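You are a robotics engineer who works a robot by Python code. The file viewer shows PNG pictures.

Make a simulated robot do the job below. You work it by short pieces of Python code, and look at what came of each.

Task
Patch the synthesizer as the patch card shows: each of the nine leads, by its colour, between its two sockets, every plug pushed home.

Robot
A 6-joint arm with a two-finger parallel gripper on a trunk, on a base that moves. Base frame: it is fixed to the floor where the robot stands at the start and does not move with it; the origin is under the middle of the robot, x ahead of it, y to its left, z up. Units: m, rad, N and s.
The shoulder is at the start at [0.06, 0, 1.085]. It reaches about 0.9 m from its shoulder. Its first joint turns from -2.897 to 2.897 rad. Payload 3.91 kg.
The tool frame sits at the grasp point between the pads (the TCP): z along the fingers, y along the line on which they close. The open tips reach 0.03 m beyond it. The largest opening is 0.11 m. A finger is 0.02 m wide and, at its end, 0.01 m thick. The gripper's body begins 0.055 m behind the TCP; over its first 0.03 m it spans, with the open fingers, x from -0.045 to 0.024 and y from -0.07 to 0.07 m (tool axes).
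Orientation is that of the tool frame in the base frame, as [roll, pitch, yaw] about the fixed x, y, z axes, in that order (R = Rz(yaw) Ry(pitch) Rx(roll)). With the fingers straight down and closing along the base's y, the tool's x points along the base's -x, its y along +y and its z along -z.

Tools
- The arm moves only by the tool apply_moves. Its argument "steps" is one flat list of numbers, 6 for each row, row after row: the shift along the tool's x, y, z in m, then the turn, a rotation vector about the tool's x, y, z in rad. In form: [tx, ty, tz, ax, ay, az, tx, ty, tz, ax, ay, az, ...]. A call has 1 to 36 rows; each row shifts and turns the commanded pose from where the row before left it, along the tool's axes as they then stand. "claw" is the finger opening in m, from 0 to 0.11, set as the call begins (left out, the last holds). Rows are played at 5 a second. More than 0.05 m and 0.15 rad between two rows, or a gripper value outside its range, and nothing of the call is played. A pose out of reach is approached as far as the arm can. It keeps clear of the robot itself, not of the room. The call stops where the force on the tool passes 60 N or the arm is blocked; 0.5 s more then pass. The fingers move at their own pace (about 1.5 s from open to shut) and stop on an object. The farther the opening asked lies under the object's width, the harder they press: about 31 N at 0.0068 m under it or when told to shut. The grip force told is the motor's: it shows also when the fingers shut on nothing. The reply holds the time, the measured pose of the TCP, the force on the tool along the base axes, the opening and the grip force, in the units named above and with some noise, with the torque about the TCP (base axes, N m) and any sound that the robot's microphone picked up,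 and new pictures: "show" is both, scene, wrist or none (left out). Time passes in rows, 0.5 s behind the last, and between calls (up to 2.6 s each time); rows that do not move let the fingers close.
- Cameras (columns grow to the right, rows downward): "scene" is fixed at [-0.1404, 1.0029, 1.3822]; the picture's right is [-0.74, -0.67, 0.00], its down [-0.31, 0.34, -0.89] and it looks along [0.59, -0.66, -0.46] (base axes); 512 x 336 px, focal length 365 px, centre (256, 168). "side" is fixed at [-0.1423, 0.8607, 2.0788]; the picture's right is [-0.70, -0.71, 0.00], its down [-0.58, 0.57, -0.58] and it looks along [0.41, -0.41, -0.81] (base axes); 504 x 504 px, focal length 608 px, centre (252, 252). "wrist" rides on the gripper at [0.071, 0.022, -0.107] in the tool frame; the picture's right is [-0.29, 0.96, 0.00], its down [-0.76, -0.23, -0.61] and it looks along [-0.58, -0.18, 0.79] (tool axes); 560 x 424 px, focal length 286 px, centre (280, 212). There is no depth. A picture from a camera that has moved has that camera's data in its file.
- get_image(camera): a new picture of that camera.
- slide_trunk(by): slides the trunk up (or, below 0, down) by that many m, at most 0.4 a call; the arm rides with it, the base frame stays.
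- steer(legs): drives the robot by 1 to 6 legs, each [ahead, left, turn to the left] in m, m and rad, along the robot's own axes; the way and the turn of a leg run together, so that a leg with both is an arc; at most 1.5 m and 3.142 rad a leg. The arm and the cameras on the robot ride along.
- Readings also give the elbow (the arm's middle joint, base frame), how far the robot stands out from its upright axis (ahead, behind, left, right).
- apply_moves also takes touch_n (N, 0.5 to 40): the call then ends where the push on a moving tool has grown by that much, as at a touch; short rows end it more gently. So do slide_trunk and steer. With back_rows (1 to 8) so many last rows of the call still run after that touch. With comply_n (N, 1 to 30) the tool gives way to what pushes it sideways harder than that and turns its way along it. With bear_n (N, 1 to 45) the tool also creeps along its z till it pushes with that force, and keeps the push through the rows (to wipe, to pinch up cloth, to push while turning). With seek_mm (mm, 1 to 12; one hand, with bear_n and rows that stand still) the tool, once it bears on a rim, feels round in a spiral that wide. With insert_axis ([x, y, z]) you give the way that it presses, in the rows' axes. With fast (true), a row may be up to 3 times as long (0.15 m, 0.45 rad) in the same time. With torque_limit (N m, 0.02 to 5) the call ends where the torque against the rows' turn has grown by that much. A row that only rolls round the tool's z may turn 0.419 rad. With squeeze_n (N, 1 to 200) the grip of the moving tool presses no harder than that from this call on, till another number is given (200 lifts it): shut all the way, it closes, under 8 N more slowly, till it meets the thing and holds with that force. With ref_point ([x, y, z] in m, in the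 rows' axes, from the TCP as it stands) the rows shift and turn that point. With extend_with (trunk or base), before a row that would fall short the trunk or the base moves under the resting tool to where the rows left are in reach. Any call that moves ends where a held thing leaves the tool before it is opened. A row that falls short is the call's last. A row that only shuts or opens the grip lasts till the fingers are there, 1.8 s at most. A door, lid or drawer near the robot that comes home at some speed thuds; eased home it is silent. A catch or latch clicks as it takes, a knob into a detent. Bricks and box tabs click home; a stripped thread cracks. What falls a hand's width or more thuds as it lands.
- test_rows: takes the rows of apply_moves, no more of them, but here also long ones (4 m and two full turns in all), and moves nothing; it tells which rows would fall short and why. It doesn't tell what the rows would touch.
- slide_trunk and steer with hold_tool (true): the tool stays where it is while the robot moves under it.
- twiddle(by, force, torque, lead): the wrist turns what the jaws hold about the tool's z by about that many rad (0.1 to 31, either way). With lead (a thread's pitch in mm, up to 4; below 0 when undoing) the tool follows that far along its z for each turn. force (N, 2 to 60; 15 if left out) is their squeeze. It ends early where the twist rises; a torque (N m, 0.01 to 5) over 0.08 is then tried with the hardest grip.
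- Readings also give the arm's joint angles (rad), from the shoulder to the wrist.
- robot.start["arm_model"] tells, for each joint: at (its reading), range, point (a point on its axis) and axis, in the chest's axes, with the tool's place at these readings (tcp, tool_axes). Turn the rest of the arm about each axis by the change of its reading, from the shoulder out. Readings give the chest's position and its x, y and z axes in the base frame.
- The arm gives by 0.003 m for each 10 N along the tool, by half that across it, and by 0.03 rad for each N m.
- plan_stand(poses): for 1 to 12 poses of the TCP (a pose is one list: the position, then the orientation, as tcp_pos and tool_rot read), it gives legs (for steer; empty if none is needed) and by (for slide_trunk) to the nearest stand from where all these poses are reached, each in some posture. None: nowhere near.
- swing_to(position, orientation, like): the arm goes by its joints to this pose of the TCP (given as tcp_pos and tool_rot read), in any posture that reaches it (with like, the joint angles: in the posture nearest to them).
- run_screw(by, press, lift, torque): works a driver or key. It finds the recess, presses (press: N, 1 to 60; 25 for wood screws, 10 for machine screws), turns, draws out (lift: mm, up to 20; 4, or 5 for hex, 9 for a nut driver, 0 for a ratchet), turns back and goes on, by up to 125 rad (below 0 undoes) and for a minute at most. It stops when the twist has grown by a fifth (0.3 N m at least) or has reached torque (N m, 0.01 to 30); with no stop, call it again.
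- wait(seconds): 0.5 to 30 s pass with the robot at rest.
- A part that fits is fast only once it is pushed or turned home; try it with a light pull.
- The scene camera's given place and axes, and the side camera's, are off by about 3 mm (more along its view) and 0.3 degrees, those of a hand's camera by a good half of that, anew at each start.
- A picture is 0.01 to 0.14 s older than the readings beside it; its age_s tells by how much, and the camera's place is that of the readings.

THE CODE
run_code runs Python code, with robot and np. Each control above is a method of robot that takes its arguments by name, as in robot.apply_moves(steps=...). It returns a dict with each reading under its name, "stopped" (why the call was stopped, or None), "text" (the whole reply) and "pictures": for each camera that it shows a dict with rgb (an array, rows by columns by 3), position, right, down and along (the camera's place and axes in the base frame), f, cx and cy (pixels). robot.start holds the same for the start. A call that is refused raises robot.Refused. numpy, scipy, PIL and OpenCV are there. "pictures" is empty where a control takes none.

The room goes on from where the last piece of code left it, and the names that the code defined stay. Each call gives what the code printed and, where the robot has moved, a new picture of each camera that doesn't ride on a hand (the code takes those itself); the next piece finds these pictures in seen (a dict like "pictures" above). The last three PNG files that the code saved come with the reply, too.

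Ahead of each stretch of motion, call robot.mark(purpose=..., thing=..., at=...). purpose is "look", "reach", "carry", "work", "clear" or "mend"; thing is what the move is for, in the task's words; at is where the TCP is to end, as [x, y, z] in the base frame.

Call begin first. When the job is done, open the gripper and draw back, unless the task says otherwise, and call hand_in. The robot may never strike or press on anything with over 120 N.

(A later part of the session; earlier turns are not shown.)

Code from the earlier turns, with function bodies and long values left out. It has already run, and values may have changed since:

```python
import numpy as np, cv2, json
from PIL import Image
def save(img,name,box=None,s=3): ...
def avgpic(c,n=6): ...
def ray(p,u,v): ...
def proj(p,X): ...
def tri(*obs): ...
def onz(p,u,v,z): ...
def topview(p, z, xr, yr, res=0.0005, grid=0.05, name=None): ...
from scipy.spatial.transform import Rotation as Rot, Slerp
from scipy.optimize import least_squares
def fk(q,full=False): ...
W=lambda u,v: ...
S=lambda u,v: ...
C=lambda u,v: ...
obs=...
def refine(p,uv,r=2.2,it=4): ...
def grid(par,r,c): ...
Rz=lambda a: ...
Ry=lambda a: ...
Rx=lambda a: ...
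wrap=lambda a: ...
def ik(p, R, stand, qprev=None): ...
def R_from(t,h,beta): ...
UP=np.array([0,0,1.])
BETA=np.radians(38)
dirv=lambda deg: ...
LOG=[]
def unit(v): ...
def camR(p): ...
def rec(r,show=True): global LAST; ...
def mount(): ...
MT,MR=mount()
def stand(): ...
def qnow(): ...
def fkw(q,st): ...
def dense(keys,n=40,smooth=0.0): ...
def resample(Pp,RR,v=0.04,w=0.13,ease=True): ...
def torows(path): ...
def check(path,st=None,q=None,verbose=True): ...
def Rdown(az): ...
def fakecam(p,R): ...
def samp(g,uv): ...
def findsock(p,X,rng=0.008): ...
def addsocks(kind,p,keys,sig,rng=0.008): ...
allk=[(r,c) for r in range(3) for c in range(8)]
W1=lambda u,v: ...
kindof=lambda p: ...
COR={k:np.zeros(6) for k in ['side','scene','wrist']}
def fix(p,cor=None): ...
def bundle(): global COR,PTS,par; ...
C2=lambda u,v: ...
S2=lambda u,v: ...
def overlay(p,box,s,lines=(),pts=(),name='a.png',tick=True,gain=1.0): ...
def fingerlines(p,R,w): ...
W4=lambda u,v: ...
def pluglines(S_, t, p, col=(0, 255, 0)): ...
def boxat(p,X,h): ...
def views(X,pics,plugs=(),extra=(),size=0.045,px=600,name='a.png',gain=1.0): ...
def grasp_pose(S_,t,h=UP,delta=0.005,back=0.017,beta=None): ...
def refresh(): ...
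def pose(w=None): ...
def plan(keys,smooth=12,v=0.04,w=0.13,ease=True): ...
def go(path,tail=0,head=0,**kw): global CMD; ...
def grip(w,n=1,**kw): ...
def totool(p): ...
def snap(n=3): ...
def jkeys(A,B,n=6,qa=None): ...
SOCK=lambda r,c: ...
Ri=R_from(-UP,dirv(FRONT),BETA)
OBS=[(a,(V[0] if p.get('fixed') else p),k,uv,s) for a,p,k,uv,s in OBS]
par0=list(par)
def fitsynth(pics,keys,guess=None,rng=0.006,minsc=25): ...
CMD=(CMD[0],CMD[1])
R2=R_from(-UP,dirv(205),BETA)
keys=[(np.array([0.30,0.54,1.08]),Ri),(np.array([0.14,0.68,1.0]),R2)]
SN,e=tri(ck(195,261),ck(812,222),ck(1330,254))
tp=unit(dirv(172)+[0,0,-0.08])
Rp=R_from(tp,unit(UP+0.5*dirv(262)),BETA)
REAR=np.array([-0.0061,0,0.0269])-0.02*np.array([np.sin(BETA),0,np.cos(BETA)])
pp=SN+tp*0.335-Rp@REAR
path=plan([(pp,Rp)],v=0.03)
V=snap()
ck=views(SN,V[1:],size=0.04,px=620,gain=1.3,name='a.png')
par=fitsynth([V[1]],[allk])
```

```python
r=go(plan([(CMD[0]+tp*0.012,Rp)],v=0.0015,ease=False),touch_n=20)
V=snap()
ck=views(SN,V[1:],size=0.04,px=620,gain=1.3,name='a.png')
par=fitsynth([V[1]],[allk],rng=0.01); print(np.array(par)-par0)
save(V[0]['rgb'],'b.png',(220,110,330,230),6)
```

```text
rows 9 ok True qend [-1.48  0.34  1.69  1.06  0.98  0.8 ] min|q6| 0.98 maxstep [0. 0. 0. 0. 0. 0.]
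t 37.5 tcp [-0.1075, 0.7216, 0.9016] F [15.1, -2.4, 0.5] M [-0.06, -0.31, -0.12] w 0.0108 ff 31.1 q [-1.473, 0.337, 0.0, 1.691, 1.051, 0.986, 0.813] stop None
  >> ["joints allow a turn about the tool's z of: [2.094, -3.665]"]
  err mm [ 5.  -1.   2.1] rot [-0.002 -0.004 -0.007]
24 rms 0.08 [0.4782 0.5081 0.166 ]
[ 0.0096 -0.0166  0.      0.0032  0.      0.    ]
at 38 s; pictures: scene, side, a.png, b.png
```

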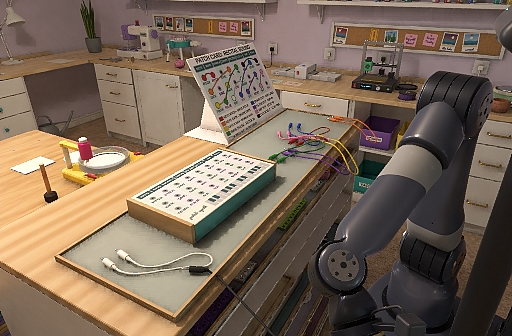

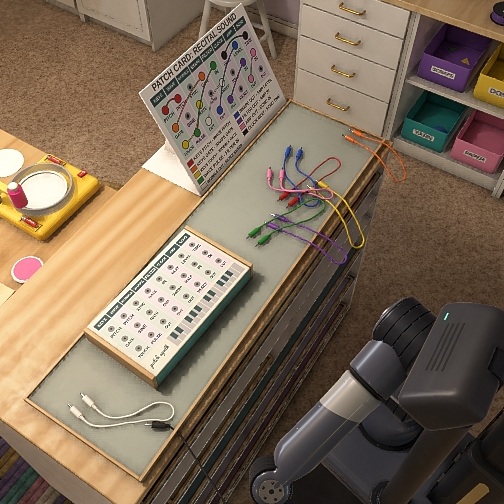

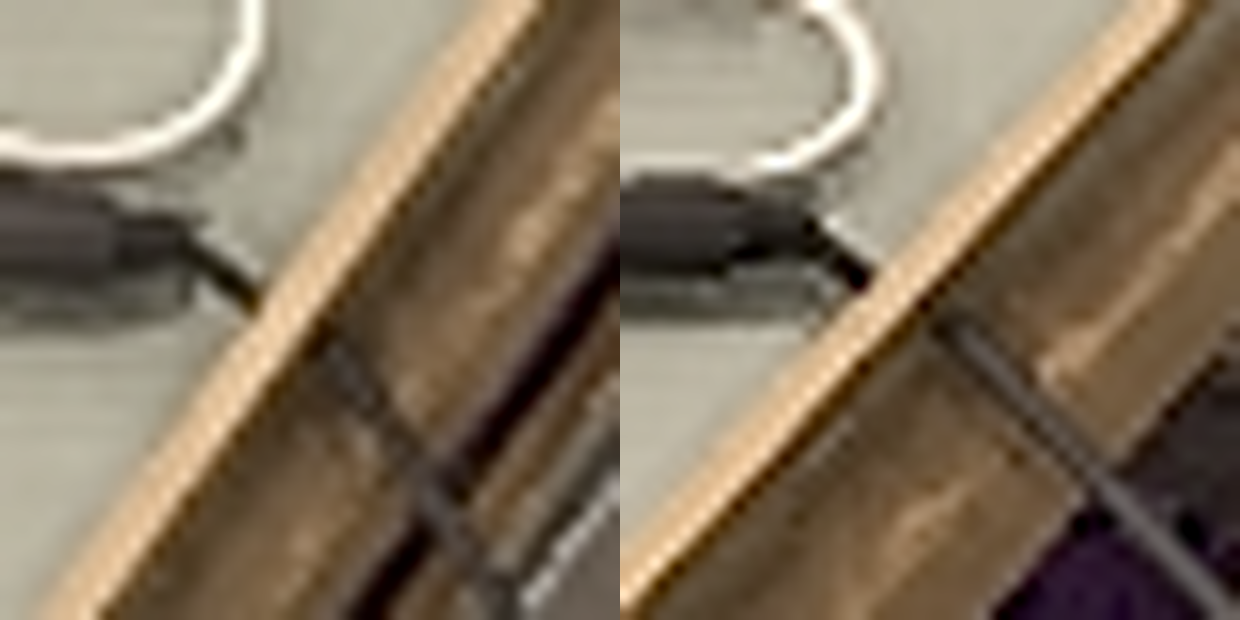

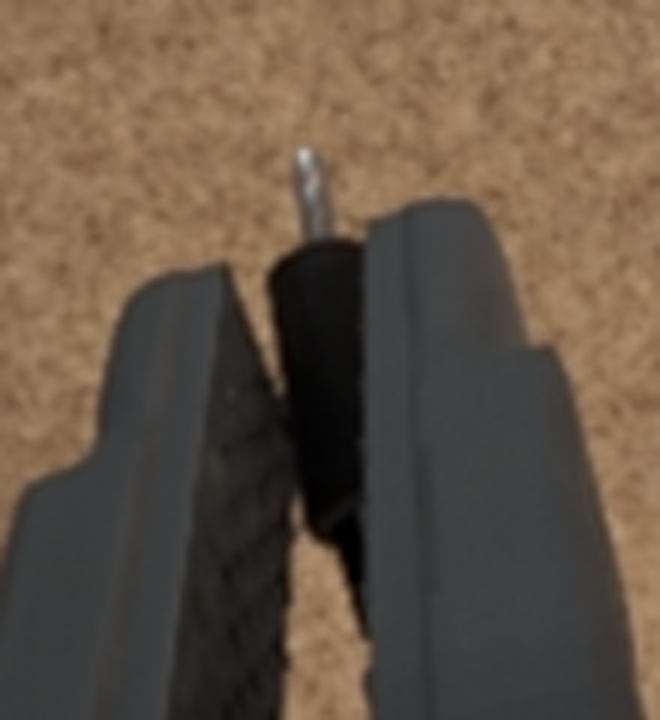

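```python
NV=lambda:np.array([np.cos(par[3]),np.sin(par[3]),0]); UV=lambda:np.array([-np.sin(par[3]),np.cos(par[3]),0])
tl=dirv(15)
Gl=SOCK(2,1.5)-NV()*0.015+[0,0,0.0055]
pl,Rl=grasp_pose(Gl+tl*0.017,tl,delta=0.005)
A=(CMD[0]-tp*0.03+[0,0,0.02],Rp); B=(pl+[0,0,0.04],Rl)
Rs=jkeys(A,B)
keys=[A,(np.array([-0.02,0.705,0.98]),Rs[1]),(np.array([0.06,0.69,1.02]),Rs[2]),(np.array([0.15,0.665,1.045]),Rs[3]),(np.array([0.24,0.635,1.055]),Rs[4]),(np.array([0.33,0.60,1.05]),Rs[5]),(pl+[0,0,0.035],Rl),(pl+[0,0,0.012],Rl)]
path=plan(keys,v=0.035,w=0.14); Qs=check(path); print(np.round(Qs[::4],2))
robot.mark(purpose='mend',thing='black lead, set its first plug down',at=[float(x) for x in pl])
r=go(path)
V=snap(); save(V[0]['rgb'],'b.png',s=2); save(V[2]['rgb'],'c.png',(100,120,320,336),4)
```

```text
rows 31 ok True qend [-0.82  0.17  1.59 -0.73  0.69 -2.17] min|q6| 0.69 maxstep [0.05 0.04 0.06 0.09 0.08 0.14]
[[-1.47  0.34  1.69  1.05  0.99  0.81]
 [-1.37  0.23  1.58  0.79  1.14  0.67]
 [-1.31  0.16  1.46  0.53  1.23  0.32]
 [-1.23  0.13  1.37  0.31  1.3  -0.14]
 [-1.13  0.11  1.32  0.11  1.3  -0.67]
 [-1.04  0.1   1.32 -0.08  1.23 -1.21]
 [-0.93  0.11  1.37 -0.27  1.08 -1.72]
 [-0.86  0.14  1.47 -0.52  0.87 -2.11]]
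rows 31 ok True qend [-0.82  0.17  1.59 -0.73  0.69 -2.17] min|q6| 0.69 maxstep [0.05 0.04 0.06 0.09 0.08 0.14]
t 44.6 tcp [0.3956, 0.5722, 0.9919] F [0.6, -0.3, -0.6] M [-0.01, 0.01, 0.03] w 0.0108 ff 30.6 q [-0.824, 0.178, 0.0, 1.587, -0.712, 0.686, -2.185] stop None
  >> ["joints allow a turn about the tool's z of: [5.061, -0.698]"]
  err mm [-1.4  2.9 -0.7] rot [-0.002  0.004  0.011]
at 45 s; pictures: scene, side, b.png, c.png
```

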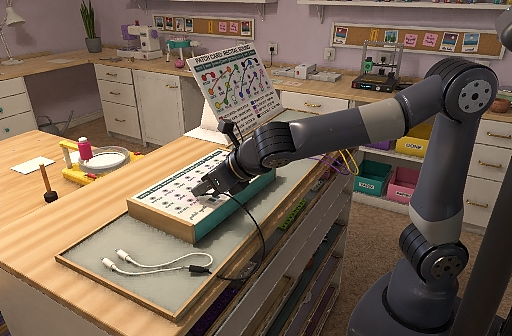

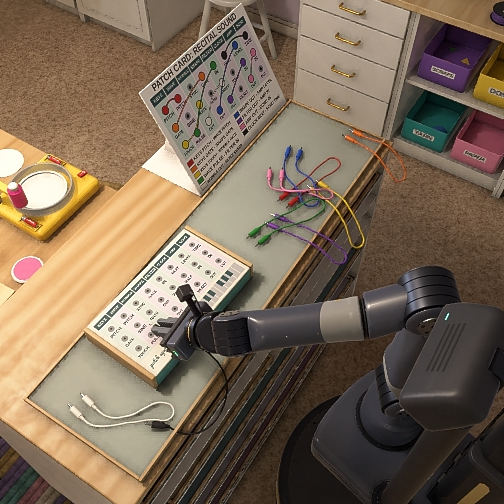

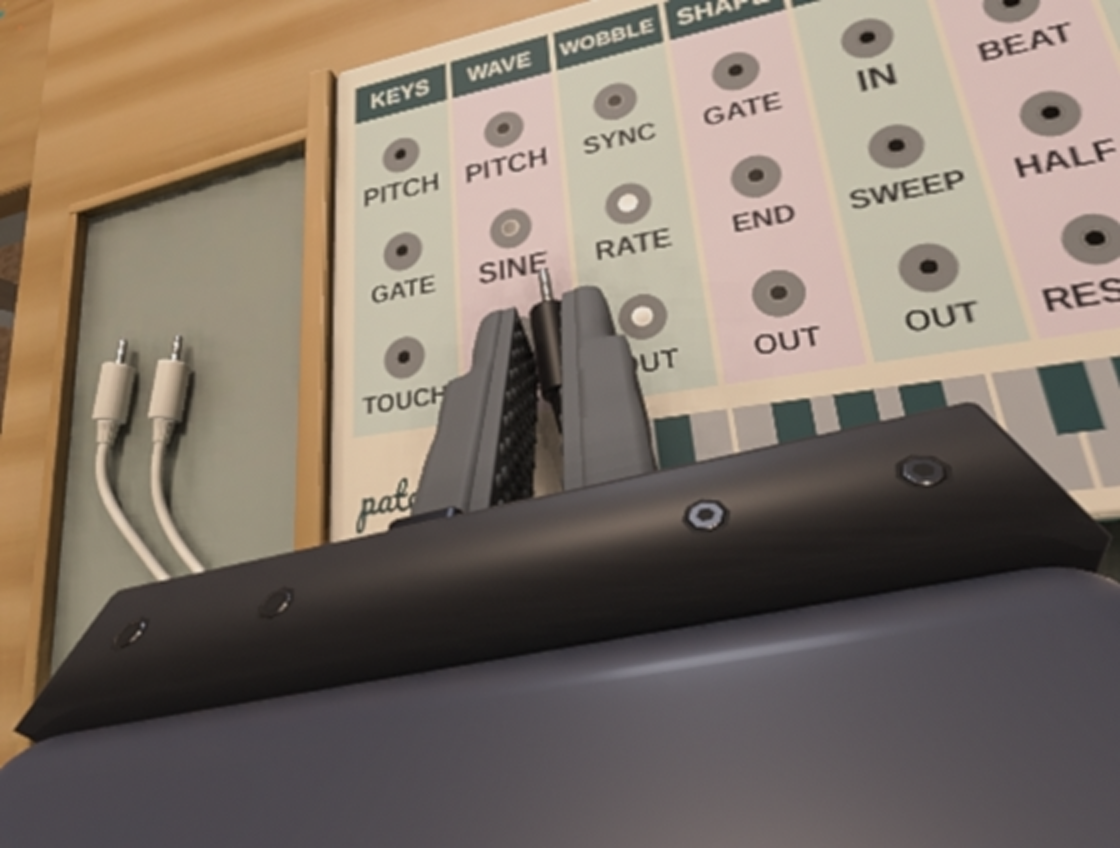

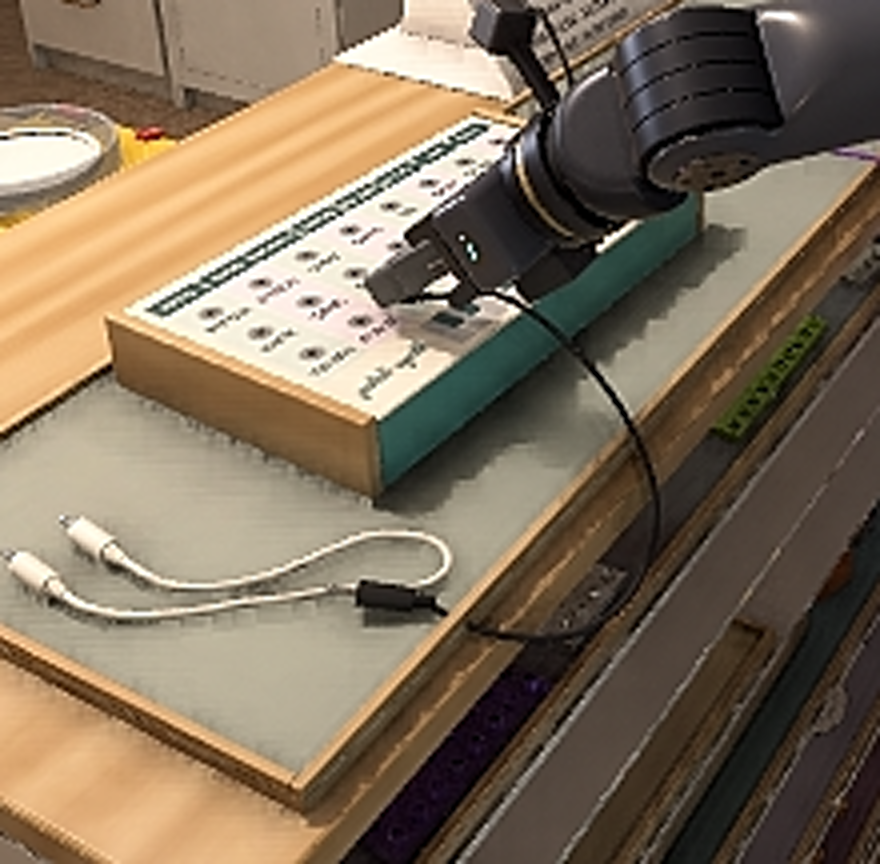

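```python
Vc=V
r=go(plan([(pl-[0,0,0.004],Rl)],v=0.002,ease=False),touch_n=2.5)
p_,R_=pose(); print('corner z',(p_+R_@np.array([-0.01,0,0.03]))[2])
Vt=snap()
r=grip(0.02,n=1)
V=snap()
ck=views(Gl,[Vt[0],V[0],V[2]],size=0.04,px=520,gain=1.3,name='a.png')
```

```text
rows 9 ok True qend [-0.82  0.19  1.62 -0.77  0.65 -2.12] min|q6| 0.65 maxstep [0.   0.   0.   0.02 0.   0.02]
t 46.4 tcp [0.3984, 0.5721, 0.9839] F [-0.1, -0.6, 1.6] M [0.02, -0.03, -0.01] w 0.0108 ff 30.8 q [-0.82, 0.188, 0.0, 1.599, -0.73, 0.665, -2.162] stop stopped in row 6: the force on the tool changed by as much as was asked; the commanded pose now lies on the row's line, as far along as the tool got
  >> ["joints allow a turn about the tool's z of: [5.061, -0.873]", "stopped in row 6: the force on the tool changed by as much as was asked; the commanded pose now lies on the row's line, as far along as the tool got"]
  err mm [0.6 3.5 7.2] rot [-0.     0.003  0.01 ]
corner z 0.9573446724751925
t 47.0 tcp [0.3986, 0.572, 0.9843] F [-0.8, 0.1, 0.3] M [-0.03, -0.03, -0.02] w 0.0198 ff 0.1 q [-0.82, 0.188, 0.0, 1.599, -0.73, 0.667, -2.162] stop None
  >> ['mean force: [0.23, -0.05, 0.23]', "joints allow a turn about the tool's z of: [5.061, -0.873]"]
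at 47 s; pictures: scene, side, a.png
```

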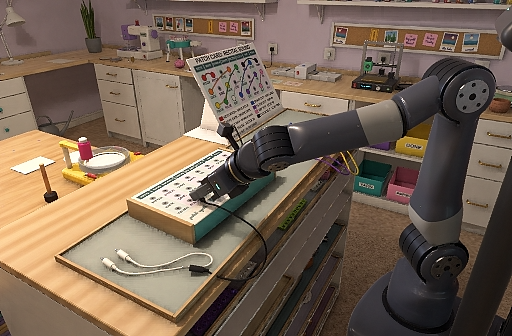

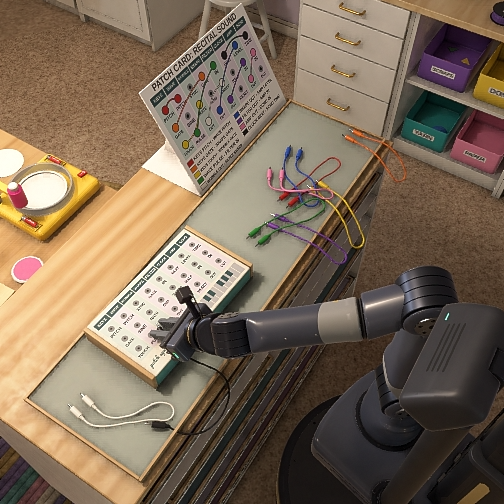

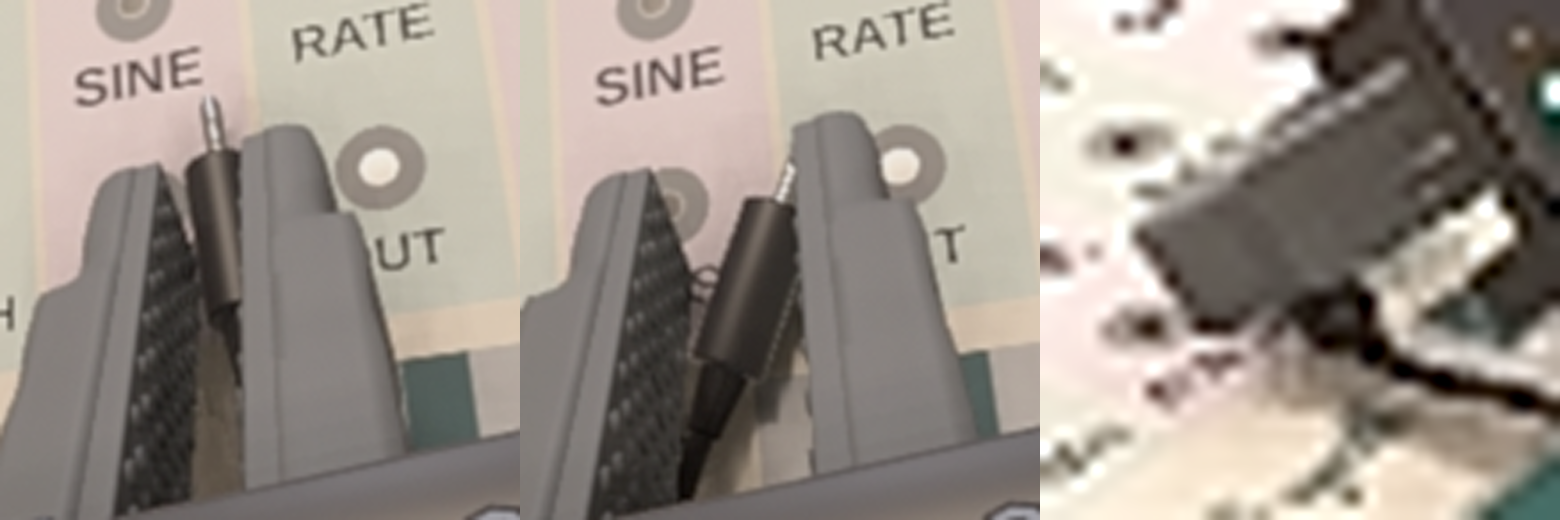

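```python
EP={0:list(par0),1:list(par)}
OBS=[o+(0,) for o in OBS]
def addsocks(p,keys,sig,ep,rng=0.004,minsc=25):
    f=fix(p);n=0
    for k in keys:
        uv0=proj(f,grid(EP[ep],*k))
        if not(12<uv0[0]<p['rgb'].shape[1]-12 and 12<uv0[1]<p['rgb'].shape[0]-12): continue
        uv,s=findsock(f,grid(EP[ep],*k),rng)
        if s>minsc: OBS.append((kindof(p),p,k,uv,sig,ep)); n+=1
    print('added',n)
def bundle():
    global par,COR,PTS
    names=list(obs); X0=np.concatenate([PTS[k] for k in names]); eps=sorted(EP)
    pics={}
    for o in OBS: pics[id(o[1])]=o[1]
    for k in names:
        for o in obs[k]: pics[id(o[0])]=o[0]
    ne=len(eps); b=19+3*ne
    G=lambda x,e:[x[19+3*e],x[20+3*e],x[0],x[21+3*e],0.038,0.038]
    grp={}
    for o in OBS: grp.setdefault((id(o[1]),o[5]),[]).append(o)
    def res(x):
        cor={'side':x[1:7],'scene':x[7:13],'wrist':x[13:19]}; F={i:fix(p,cor) for i,p in pics.items()}
        out=[]
        for (i,e),L_ in grp.items():
            g=G(x,e); out.append(((proj(F[i],np.array([grid(g,*o[2]) for o in L_]))-np.array([o[3] for o in L_]))/L_[0][4]).ravel())
        for i,k in enumerate(names):
            for p,u,v in obs[k]: out.append((proj(F[id(p)],x[b+3*i:b+3+3*i])-[u,v])/0.5)
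        s=np.array([.003,.003,.005,.005,.005,.005]); out+=[cor['side']/s,cor['scene']/s,cor['wrist']/(s*.55)]
        return np.concatenate(out)
    f=least_squares(res,np.concatenate([[EP[0][2]],COR['side'],COR['scene'],COR['wrist'],np.ravel([[EP[e][0],EP[e][1],EP[e][3]] for e in eps]),X0]),x_scale=0.001,loss='soft_l1',f_scale=2)
    x=f.x
    for e in eps: EP[e]=G(x,e)
    par=list(EP[eps[-1]]); COR={'side':x[1:7],'scene':x[7:13],'wrist':x[13:19]}; PTS={k:x[b+3*i:b+3+3*i] for i,k in enumerate(names)}
    sdv=np.sqrt(np.diag(np.linalg.inv(f.jac.T@f.jac)))
    print({e:np.array(EP[e]) for e in eps},'sd z',sdv[0]); print(COR); print('wrist sd',sdv[13:19]); j=0
    for (i,e),L_ in grp.items():
        rs=f.fun[j:j+2*len(L_)].reshape(-1,2)*L_[0][4]; j+=2*len(L_); print(L_[0][0],e,len(L_),'mean px',np.round(rs.mean(0),2),'rms',np.round(rs.std(0),2))
addsocks(Vc[0],[(0,0),(1,0),(2,0),(0,1),(1,1),(0,2),(1,2),(0,3),(1,3),(2,3),(0,4),(1,4),(2,4),(1,5)],0.25,1,0.006,15)
addsocks(Vc[1],[(r_,c_) for r_ in range(3) for c_ in (5,6,7)]+[(0,0),(0,1),(1,0),(0,2),(0,3),(0,4)],0.2,1)
addsocks(Vc[2],[(0,0),(1,0),(2,0),(0,1),(1,1),(0,2),(0,3),(0,4)],0.25,1)
bundle()
print({k:v[2].round(4) for k,v in PTS.items()}); print(mount()[0],MT,Rot.from_matrix(MR.T@mount()[1]).as_rotvec())
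ck=views(np.array([0.275,0.70,0.917]),V[1:],size=0.04,px=700,gain=1.3,name='a.png')
```

```text
added 14
added 15
added 8
{0: array([0.4683, 0.5244, 0.9541, 0.1628, 0.038 , 0.038 ]), 1: array([0.4773, 0.5076, 0.9541, 0.1687, 0.038 , 0.038 ])} sd z 0.00014504270040175684
{'side': array([-0.0028, -0.0017,  0.0045, -0.0035,  0.0007,  0.0002]), 'scene': array([-0.0015, -0.0009, -0.0012,  0.0025, -0.0033, -0.0026]), 'wrist': array([ 0.0012, -0.0002,  0.0027, -0.0007,  0.0036,  0.0032])}
wrist sd [0.0002 0.0002 0.0002 0.0006 0.0004 0.0003]
wrist 0 17 mean px [-0.1  -0.02] rms [0.15 0.09]
wrist 0 8 mean px [-0.13 -0.24] rms [0.13 0.07]
side 0 24 mean px [-0.1  -0.04] rms [0.1 0.1]
scene 0 24 mean px [-0.1  -0.01] rms [0.11 0.11]
wrist 0 18 mean px [0.15 0.03] rms [0.11 0.05]
wrist 0 9 mean px [0.14 0.39] rms [0.05 0.17]
wrist 1 14 mean px [-0.07 -0.08] rms [0.11 0.1 ]
side 1 15 mean px [0.13 0.04] rms [0.09 0.11]
scene 1 8 mean px [ 0.25 -0.01] rms [0.07 0.1 ]
{'yel_o': np.float64(0.9151), 'red_n': np.float64(0.9169), 'red_f': np.float64(0.9159), 'pur_r': np.float64(0.9146), 'pur_l': np.float64(0.9157), 'blu_n': np.float64(0.9131), 'blu_f': np.float64(0.913), 'or_o': np.float64(0.913), 'or_i': np.float64(0.9134), 'pinkA': np.float64(0.9143), 'pinkB': np.float64(0.9145), 'grn_n': np.float64(0.9127), 'grn_f': np.float64(0.9129)}
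[ 0.0708  0.0212 -0.1069] [ 0.0714  0.022  -0.107 ] [ 0.0004 -0.0002 -0.0005]
at 47 s; pictures: a.png
```

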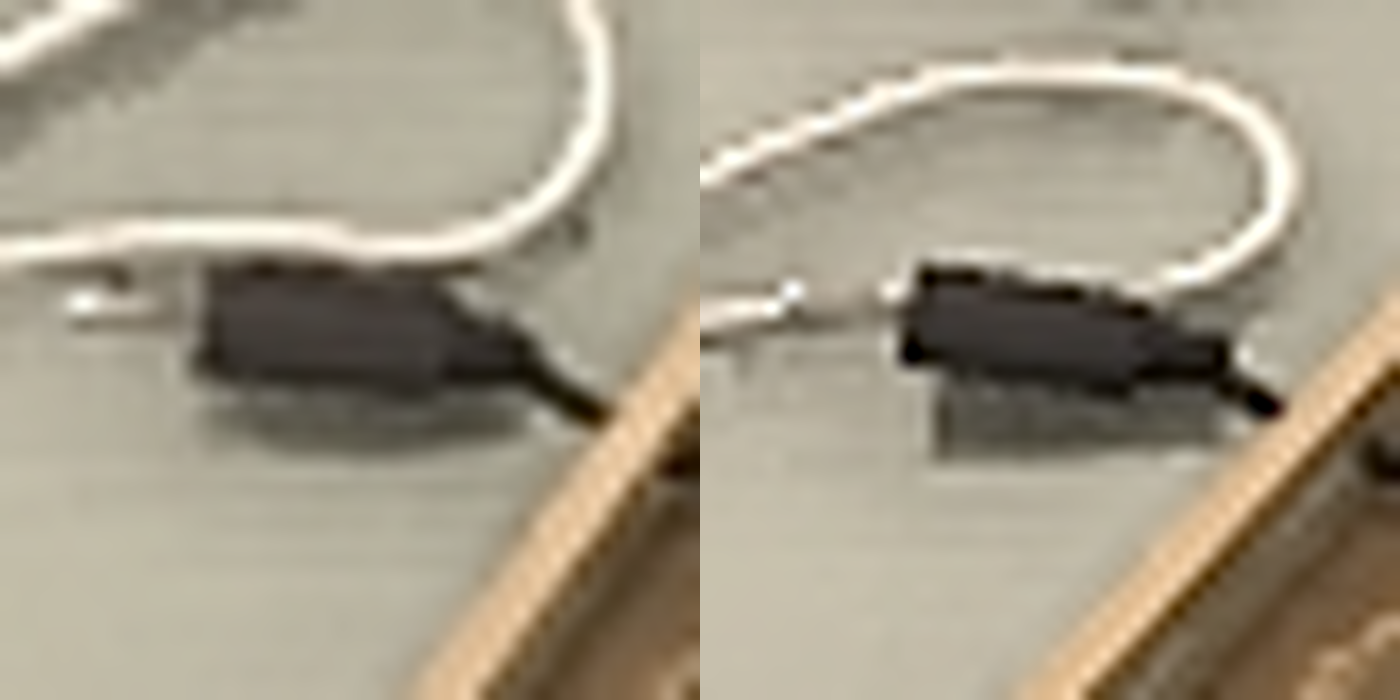

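```python
CMD=(CMD[0]+CMD[1]@(MT-np.array([0.0709,0.0215,-0.107])),CMD[1]); MT=np.array([0.0709,0.0215,-0.107])
E={}
for k,o in dict(tip=[(70,303),(780,297)],sh=[(205,318),(912,312)],rear=[(445,342),(1150,350)],neck=[(520,350),(1225,360)]).items():
    E[k],e=tri(*[ck(*a) for a in o]); print(k,E[k],e)
t2=unit(E['tip']-E['neck']); S2_=E['sh']; print(t2,np.degrees(np.arctan2(t2[1],t2[0])))
pg,Rg=grasp_pose(S2_,t2,delta=0.006)
keys=[(CMD[0]+[-0.005,0,0.045],CMD[1]),(np.array([0.29,0.65,1.03]),Rg),(pg+[0,0,0.022]-0.006*t2,Rg)]
robot.mark(purpose='mend',thing='black lead, the plug caught at the rim',at=[float(x) for x in pg])
r=go(plan(keys,v=0.03,smooth=8),tail=1)
V=snap(); ck=views(S2_-t2*.014,V,[(S2_,t2)],size=0.04,px=520,gain=1.4); save(V[2]['rgb'],'c.png',(100,120,320,336),4)
```

```text
tip [0.2994 0.7182 0.9229] [0.0002, 0.0002]
sh [0.2889 0.7088 0.9209] [0.0003, 0.0003]
rear [0.271  0.6914 0.9146] [0.0007, 0.0007]
neck [0.2652 0.686  0.9131] [0.0008, 0.0008]
[0.7135 0.6707 0.2027] 43.22703152624308
rows 10 ok True qend [-1.15  0.15  1.86 -1.42  0.36 -1.54] min|q6| 0.34 maxstep [0.05 0.04 0.06 0.24 0.09 0.27]
t 49.4 tcp [0.2559, 0.6784, 0.9528] F [0.0, -0.5, 0.0] M [0.01, 0.01, 0.03] w 0.0198 ff 0.1 q [-1.155, 0.143, 0.0, 1.866, -1.422, 0.367, -1.536] stop None
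  >> ["joints allow a turn about the tool's z of: [4.538, -1.396]"]
  err mm [ 0.9 -0.2 -0.8] rot [ 0.002  0.003 -0.004]
at 49 s; pictures: scene, side, a.png, c.png
```

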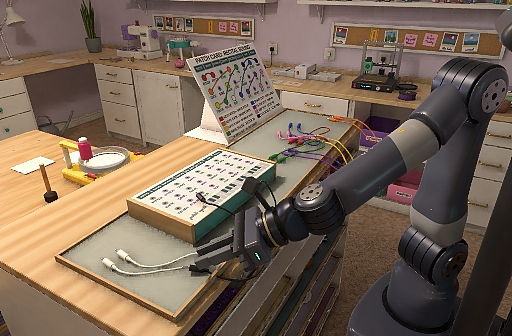

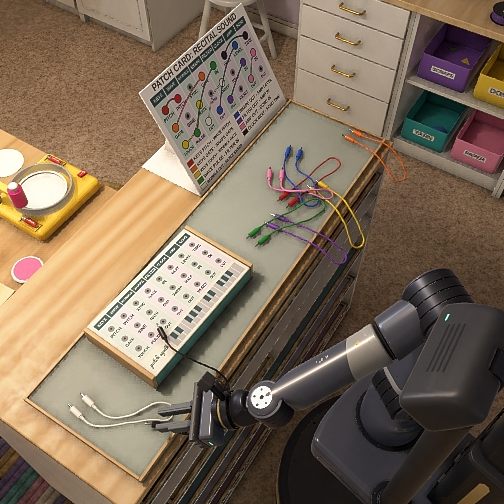

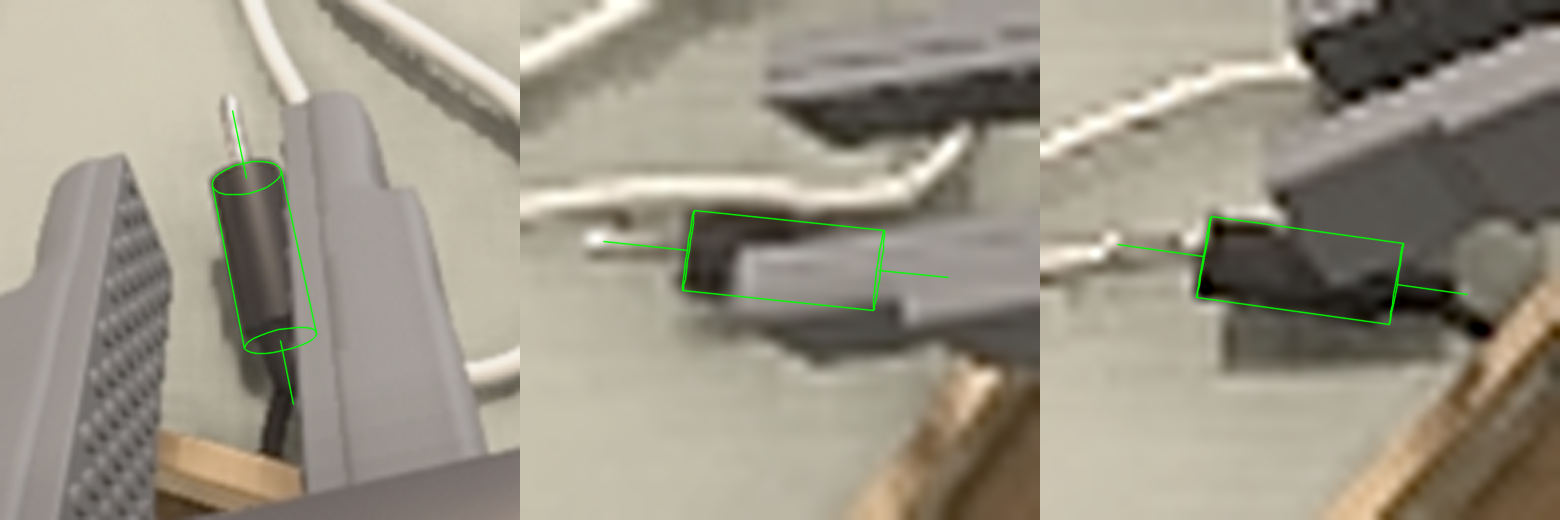

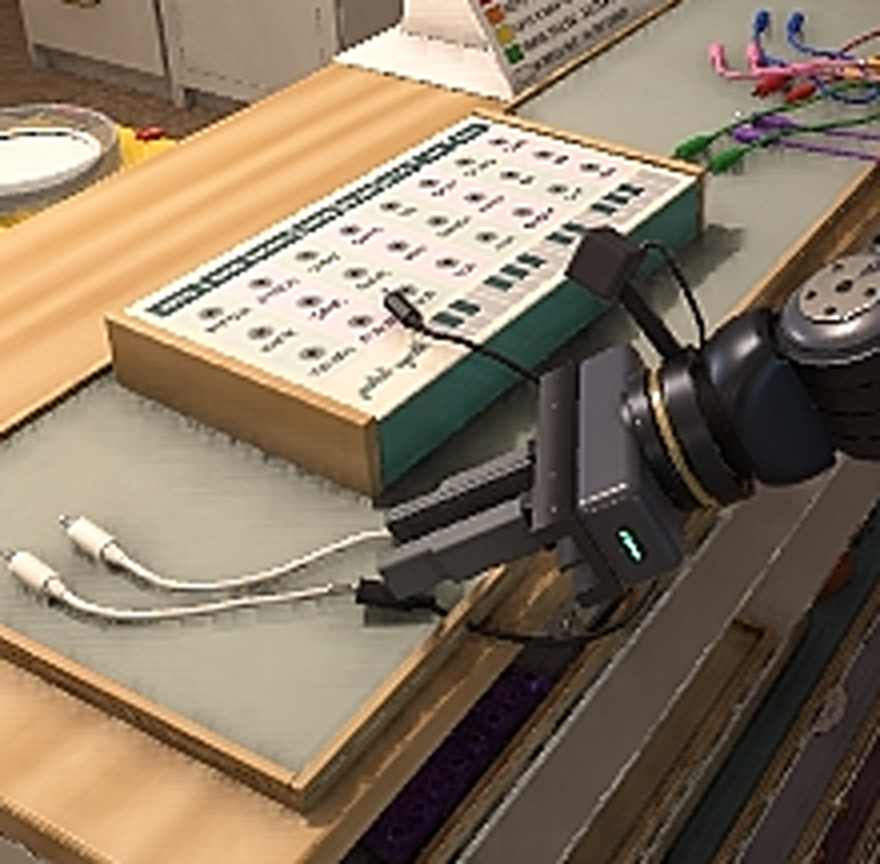

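```python
PL,PIN=0.026,0.014
pg,Rg=grasp_pose(S2_,t2,delta=0.005)
r=go(plan([(pg,Rg)],v=0.004),touch_n=4)
r=grip(0.0,n=2)
V=snap(); ck=views(S2_-t2*.014,V,[(S2_,t2)],size=0.04,px=520,gain=1.4)
```

```text
rows 7 ok True qend [-1.15  0.19  1.88 -1.6   0.35 -1.36] min|q6| 0.35 maxstep [0.   0.01 0.   0.03 0.01 0.03]
t 51.0 tcp [0.2598, 0.682, 0.9349] F [-0.9, 0.3, 0.1] M [0.03, -0.01, -0.01] w 0.0198 ff 0.1 q [-1.152, 0.188, 0.0, 1.881, -1.581, 0.358, -1.368] stop None
  >> ["joints allow a turn about the tool's z of: [4.363, -1.571]"]
  err mm [-0.4 -0.  -0.1] rot [ 0.001  0.003 -0.004]
t 52.0 tcp [0.2601, 0.6822, 0.935] F [1.9, -0.3, 0.1] M [0.0, -0.05, -0.01] w 0.0109 ff 30.4 q [-1.152, 0.188, 0.0, 1.88, -1.576, 0.358, -1.374] stop None
  >> ['mean force: [0.65, 0.01, 0.24]', "joints allow a turn about the tool's z of: [4.363, -1.571]"]
at 52 s; pictures: scene, side, a.png
```

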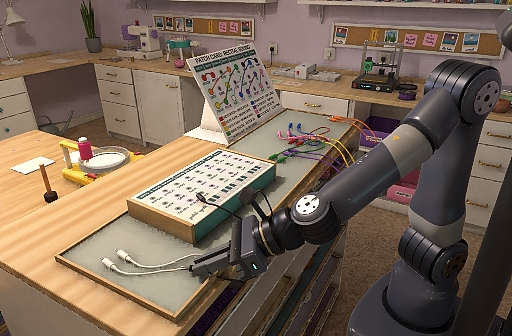

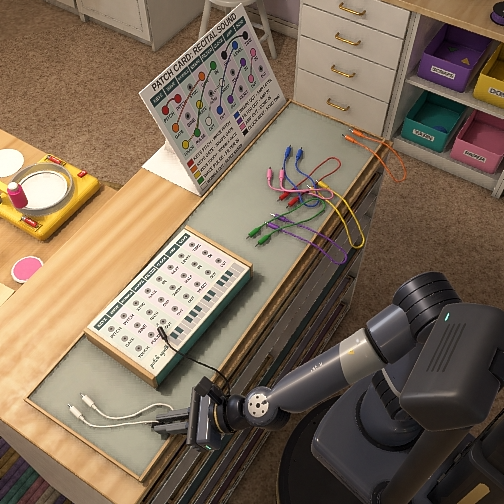

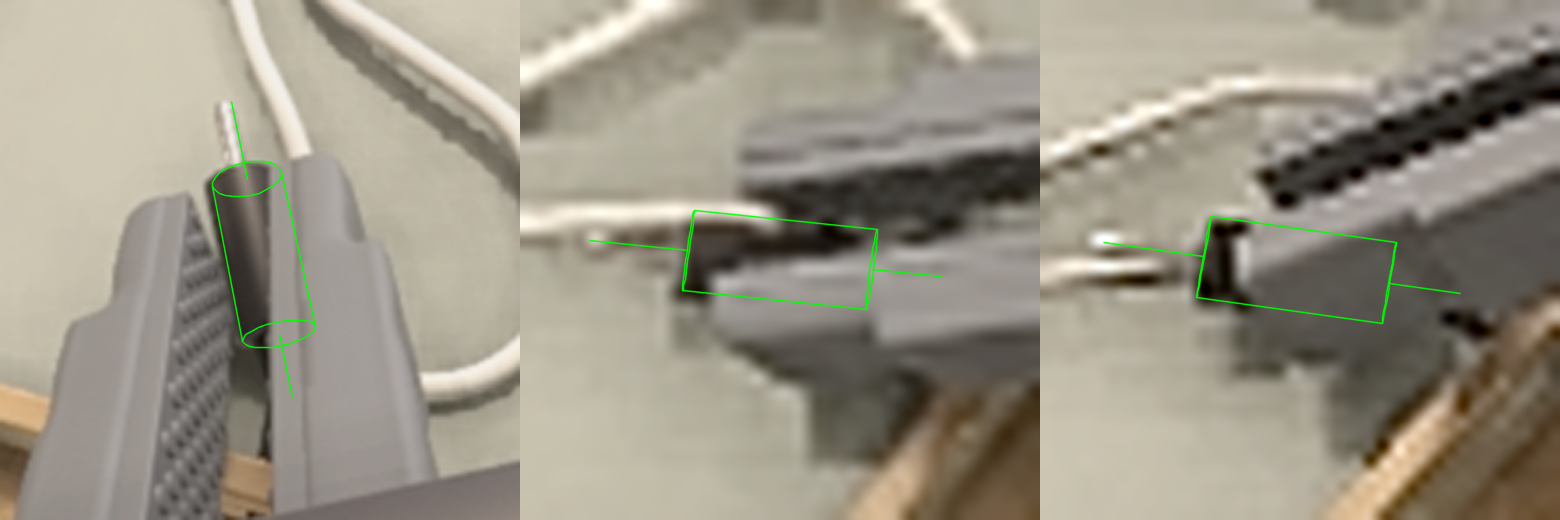

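```python
N0=np.array([0.2652,0.686,0.9131]); PV=np.array([0.249,0.6825,0.907]); rad=np.linalg.norm(N0-PV); hd=unit((N0-PV)*[1,1,0]); e0=np.arcsin((N0-PV)[2]/rad)
base=CMD[0].copy()
keys=[(base+PV+rad*(hd*np.cos(e)+UP*np.sin(e))-N0,Rg) for e in np.linspace(e0,np.radians(85),7)[1:]]
robot.mark(purpose='mend',thing='black lead, work it out of the rim',at=[float(x) for x in keys[-1][0]])
r=go(plan(keys,v=0.002,smooth=0,ease=False),touch_n=8)
V=snap(); ck=views(PV+[0.005,0,0.005],V,size=0.04,px=520,gain=1.5)
```

```text
rows 10 ok True qend [-1.19  0.15  1.88 -1.49  0.39 -1.46] min|q6| 0.35 maxstep [0.01 0.   0.   0.02 0.   0.02]
t 54.5 tcp [0.2459, 0.6801, 0.9449] F [3.9, 1.0, -2.4] M [0.02, -0.04, 0.0] w 0.0109 ff 31.3 q [-1.189, 0.15, 0.0, 1.885, -1.48, 0.396, -1.461] stop None
  >> ["joints allow a turn about the tool's z of: [4.363, -1.571]"]
  err mm [ 0.7  1.5 -1. ] rot [-0.003  0.    -0.005]
at 55 s; pictures: scene, side, a.png
```

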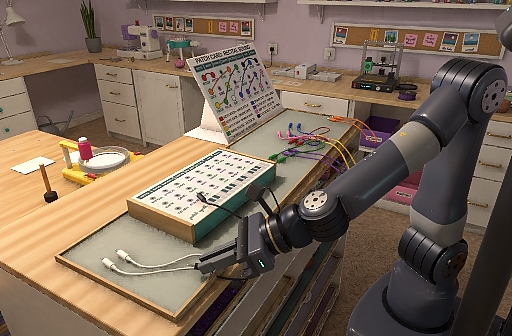

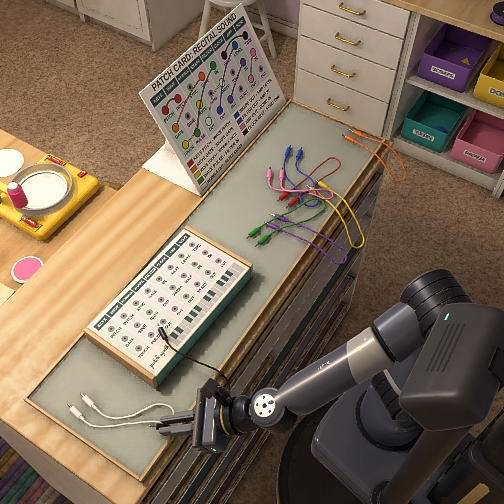

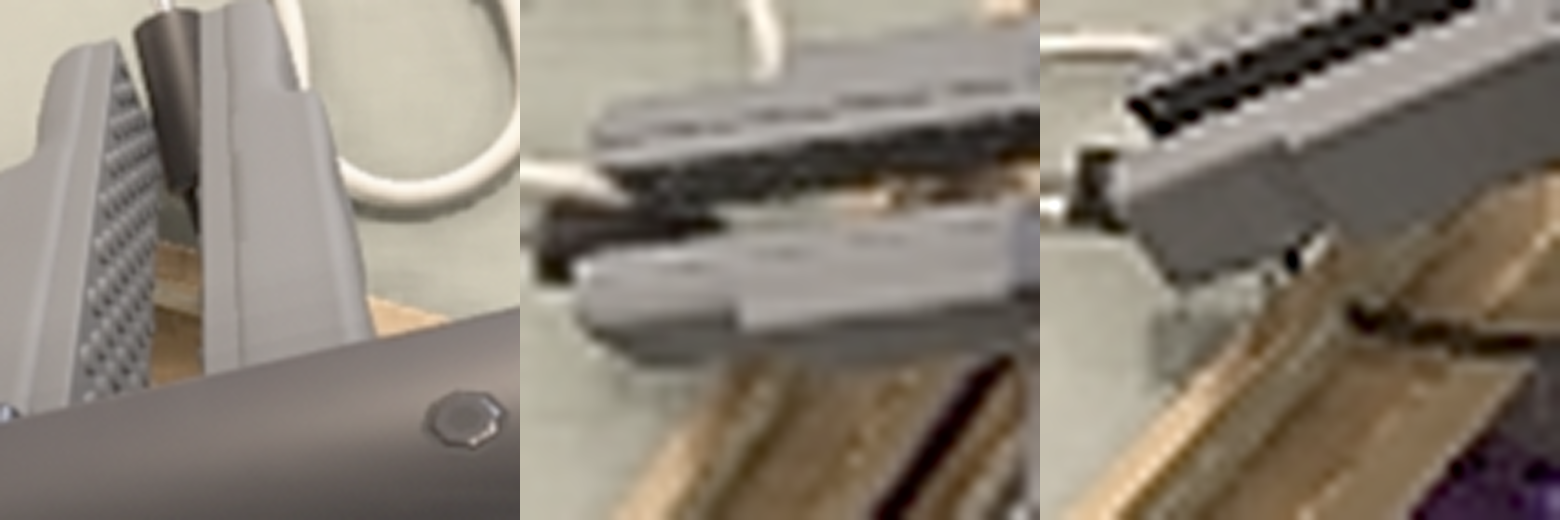

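```python
e=np.radians(35); a_=hd*np.cos(e)+UP*np.sin(e); b_=-hd*np.sin(e)+UP*np.cos(e)
offs=[0.0123,0.0095,0.0065,0.003,0,-0.0025,-0.004,-0.004,-0.002,0.001,0.004,0.006,0.006,0.004,0.001,-0.002,-0.004,-0.004]
R_=CMD[1]; rows=[np.concatenate([R_.T@(b_*(o1-o0)),np.zeros(3)]) for o0,o1 in zip(offs[:-1],offs[1:])]
r=rec(robot.apply_moves(steps=[float(x) for x in np.ravel(rows)],bear_n=6,insert_axis=[float(x) for x in R_.T@a_]))
CMD=pose(); print('neck now',N0+CMD[0]-base,'start',N0)
V=snap(); ck=views(PV+[0.012,0.003,0.005],V,size=0.045,px=520,gain=1.5)
```

```text
t 58.1 tcp [0.262, 0.6837, 0.9391] F [-4.2, -2.1, -1.1] M [-0.03, 0.1, -0.02] w 0.0108 ff 30.9 q [-1.145, 0.185, 0.0, 1.871, -1.546, 0.351, -1.408] stop None
  >> ["joints allow a turn about the tool's z of: [4.363, -1.571]"]
neck now [0.2663 0.6873 0.9172] start [0.2652 0.686  0.9131]
at 58 s; pictures: scene, side, a.png
```

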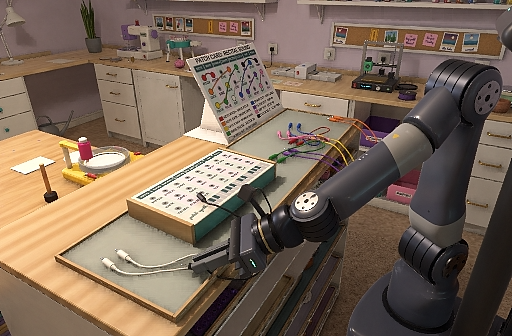

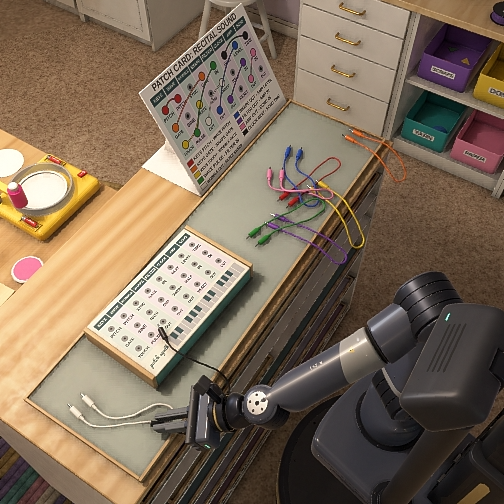

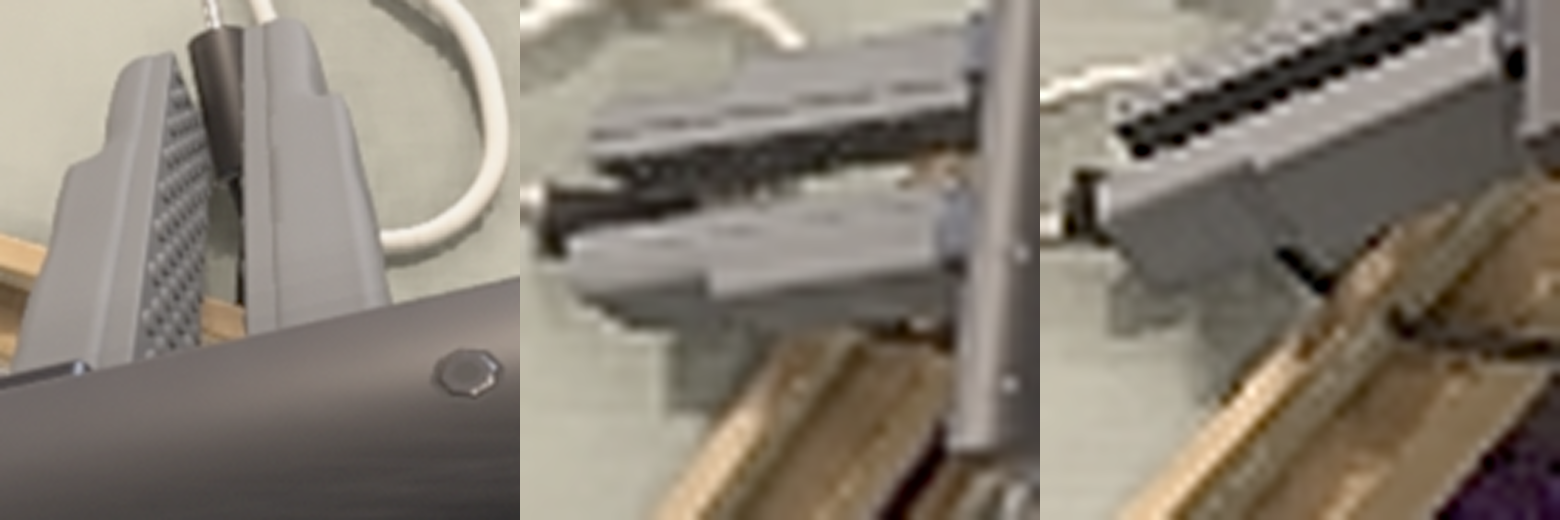

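```python
def rock(cyc,bear,amp=(-0.004,0.006)):
    global CMD
    offs=[-0.004]+[-0.0025,0,0.003,0.006,0.0075,0.006,0.003,0,-0.0025,-0.004]*cyc+[-0.004]*2
    R_=CMD[1]; rows=[np.concatenate([R_.T@(b_*(o1-o0)),np.zeros(3)]) for o0,o1 in zip(offs[:-1],offs[1:])]
    r=rec(robot.apply_moves(steps=[float(x) for x in np.ravel(rows)],bear_n=bear,insert_axis=[float(x) for x in R_.T@a_]))
    CMD=pose(); print('neck now',N0+CMD[0]-base,'dist',np.linalg.norm(N0+CMD[0]-base-PV))
rock(3,8)
V=snap(); ck=views(PV+[0.012,0.003,0.005],V,size=0.045,px=520,gain=1.5)
print(np.array(fitsynth([V[1]],[[(r_,c_) for r_ in range(2) for c_ in range(8)]]))-EP[1])
```

```text
t 64.7 tcp [0.2655, 0.6844, 0.94] F [-7.4, -3.6, -2.9] M [-0.09, 0.22, 0.02] w 0.0108 ff 31.1 q [-1.136, 0.187, 0.0, 1.861, -1.515, 0.342, -1.445] stop None
  >> ['mean force: [-7.22, -3.08, -2.49]', "joints allow a turn about the tool's z of: [4.363, -1.571]"]
neck now [0.2691 0.6874 0.9186] dist 0.023755421862165813
16 rms 0.08 [0.4778 0.5078 0.1663]
[ 0.0005  0.0002  0.     -0.0024  0.      0.    ]
at 65 s; pictures: scene, side, a.png
```

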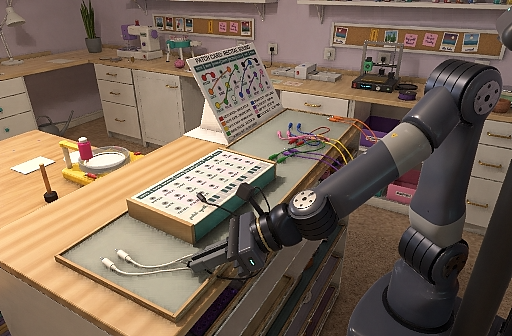

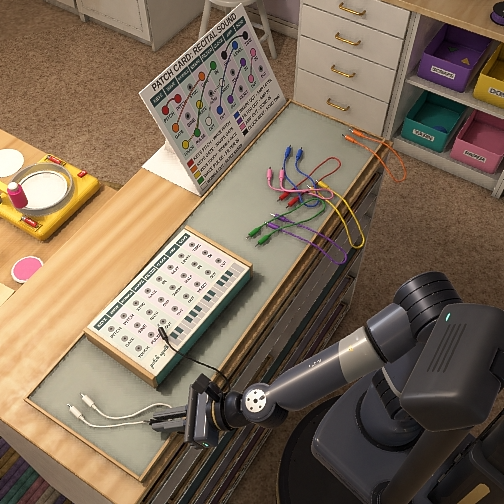

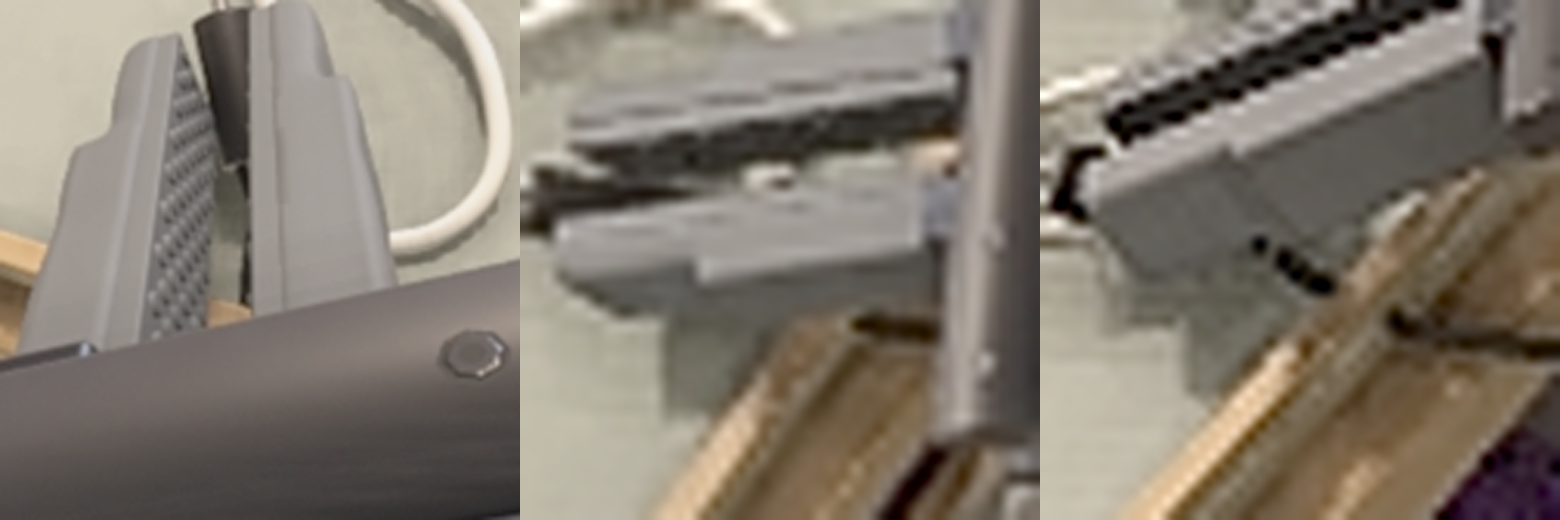

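```python
ims=[cv2.resize(l['w']['rgb'][120:250,245:305],None,fx=6,fy=6,interpolation=cv2.INTER_CUBIC) for l in LOG[-4:]]
Image.fromarray(np.clip(255*(np.hstack(ims)/255.)**0.7,0,255).astype(np.uint8)).save('a.png')
V=snap(8); ck=views(PV+[0.006,0.002,0.003],[V[2]],size=0.03,px=900,gain=1.5,name='b.png',extra=[([PV,N0+CMD[0]-base],(0,255,0))])
```

```text
at 65 s; pictures: a.png, b.png
```

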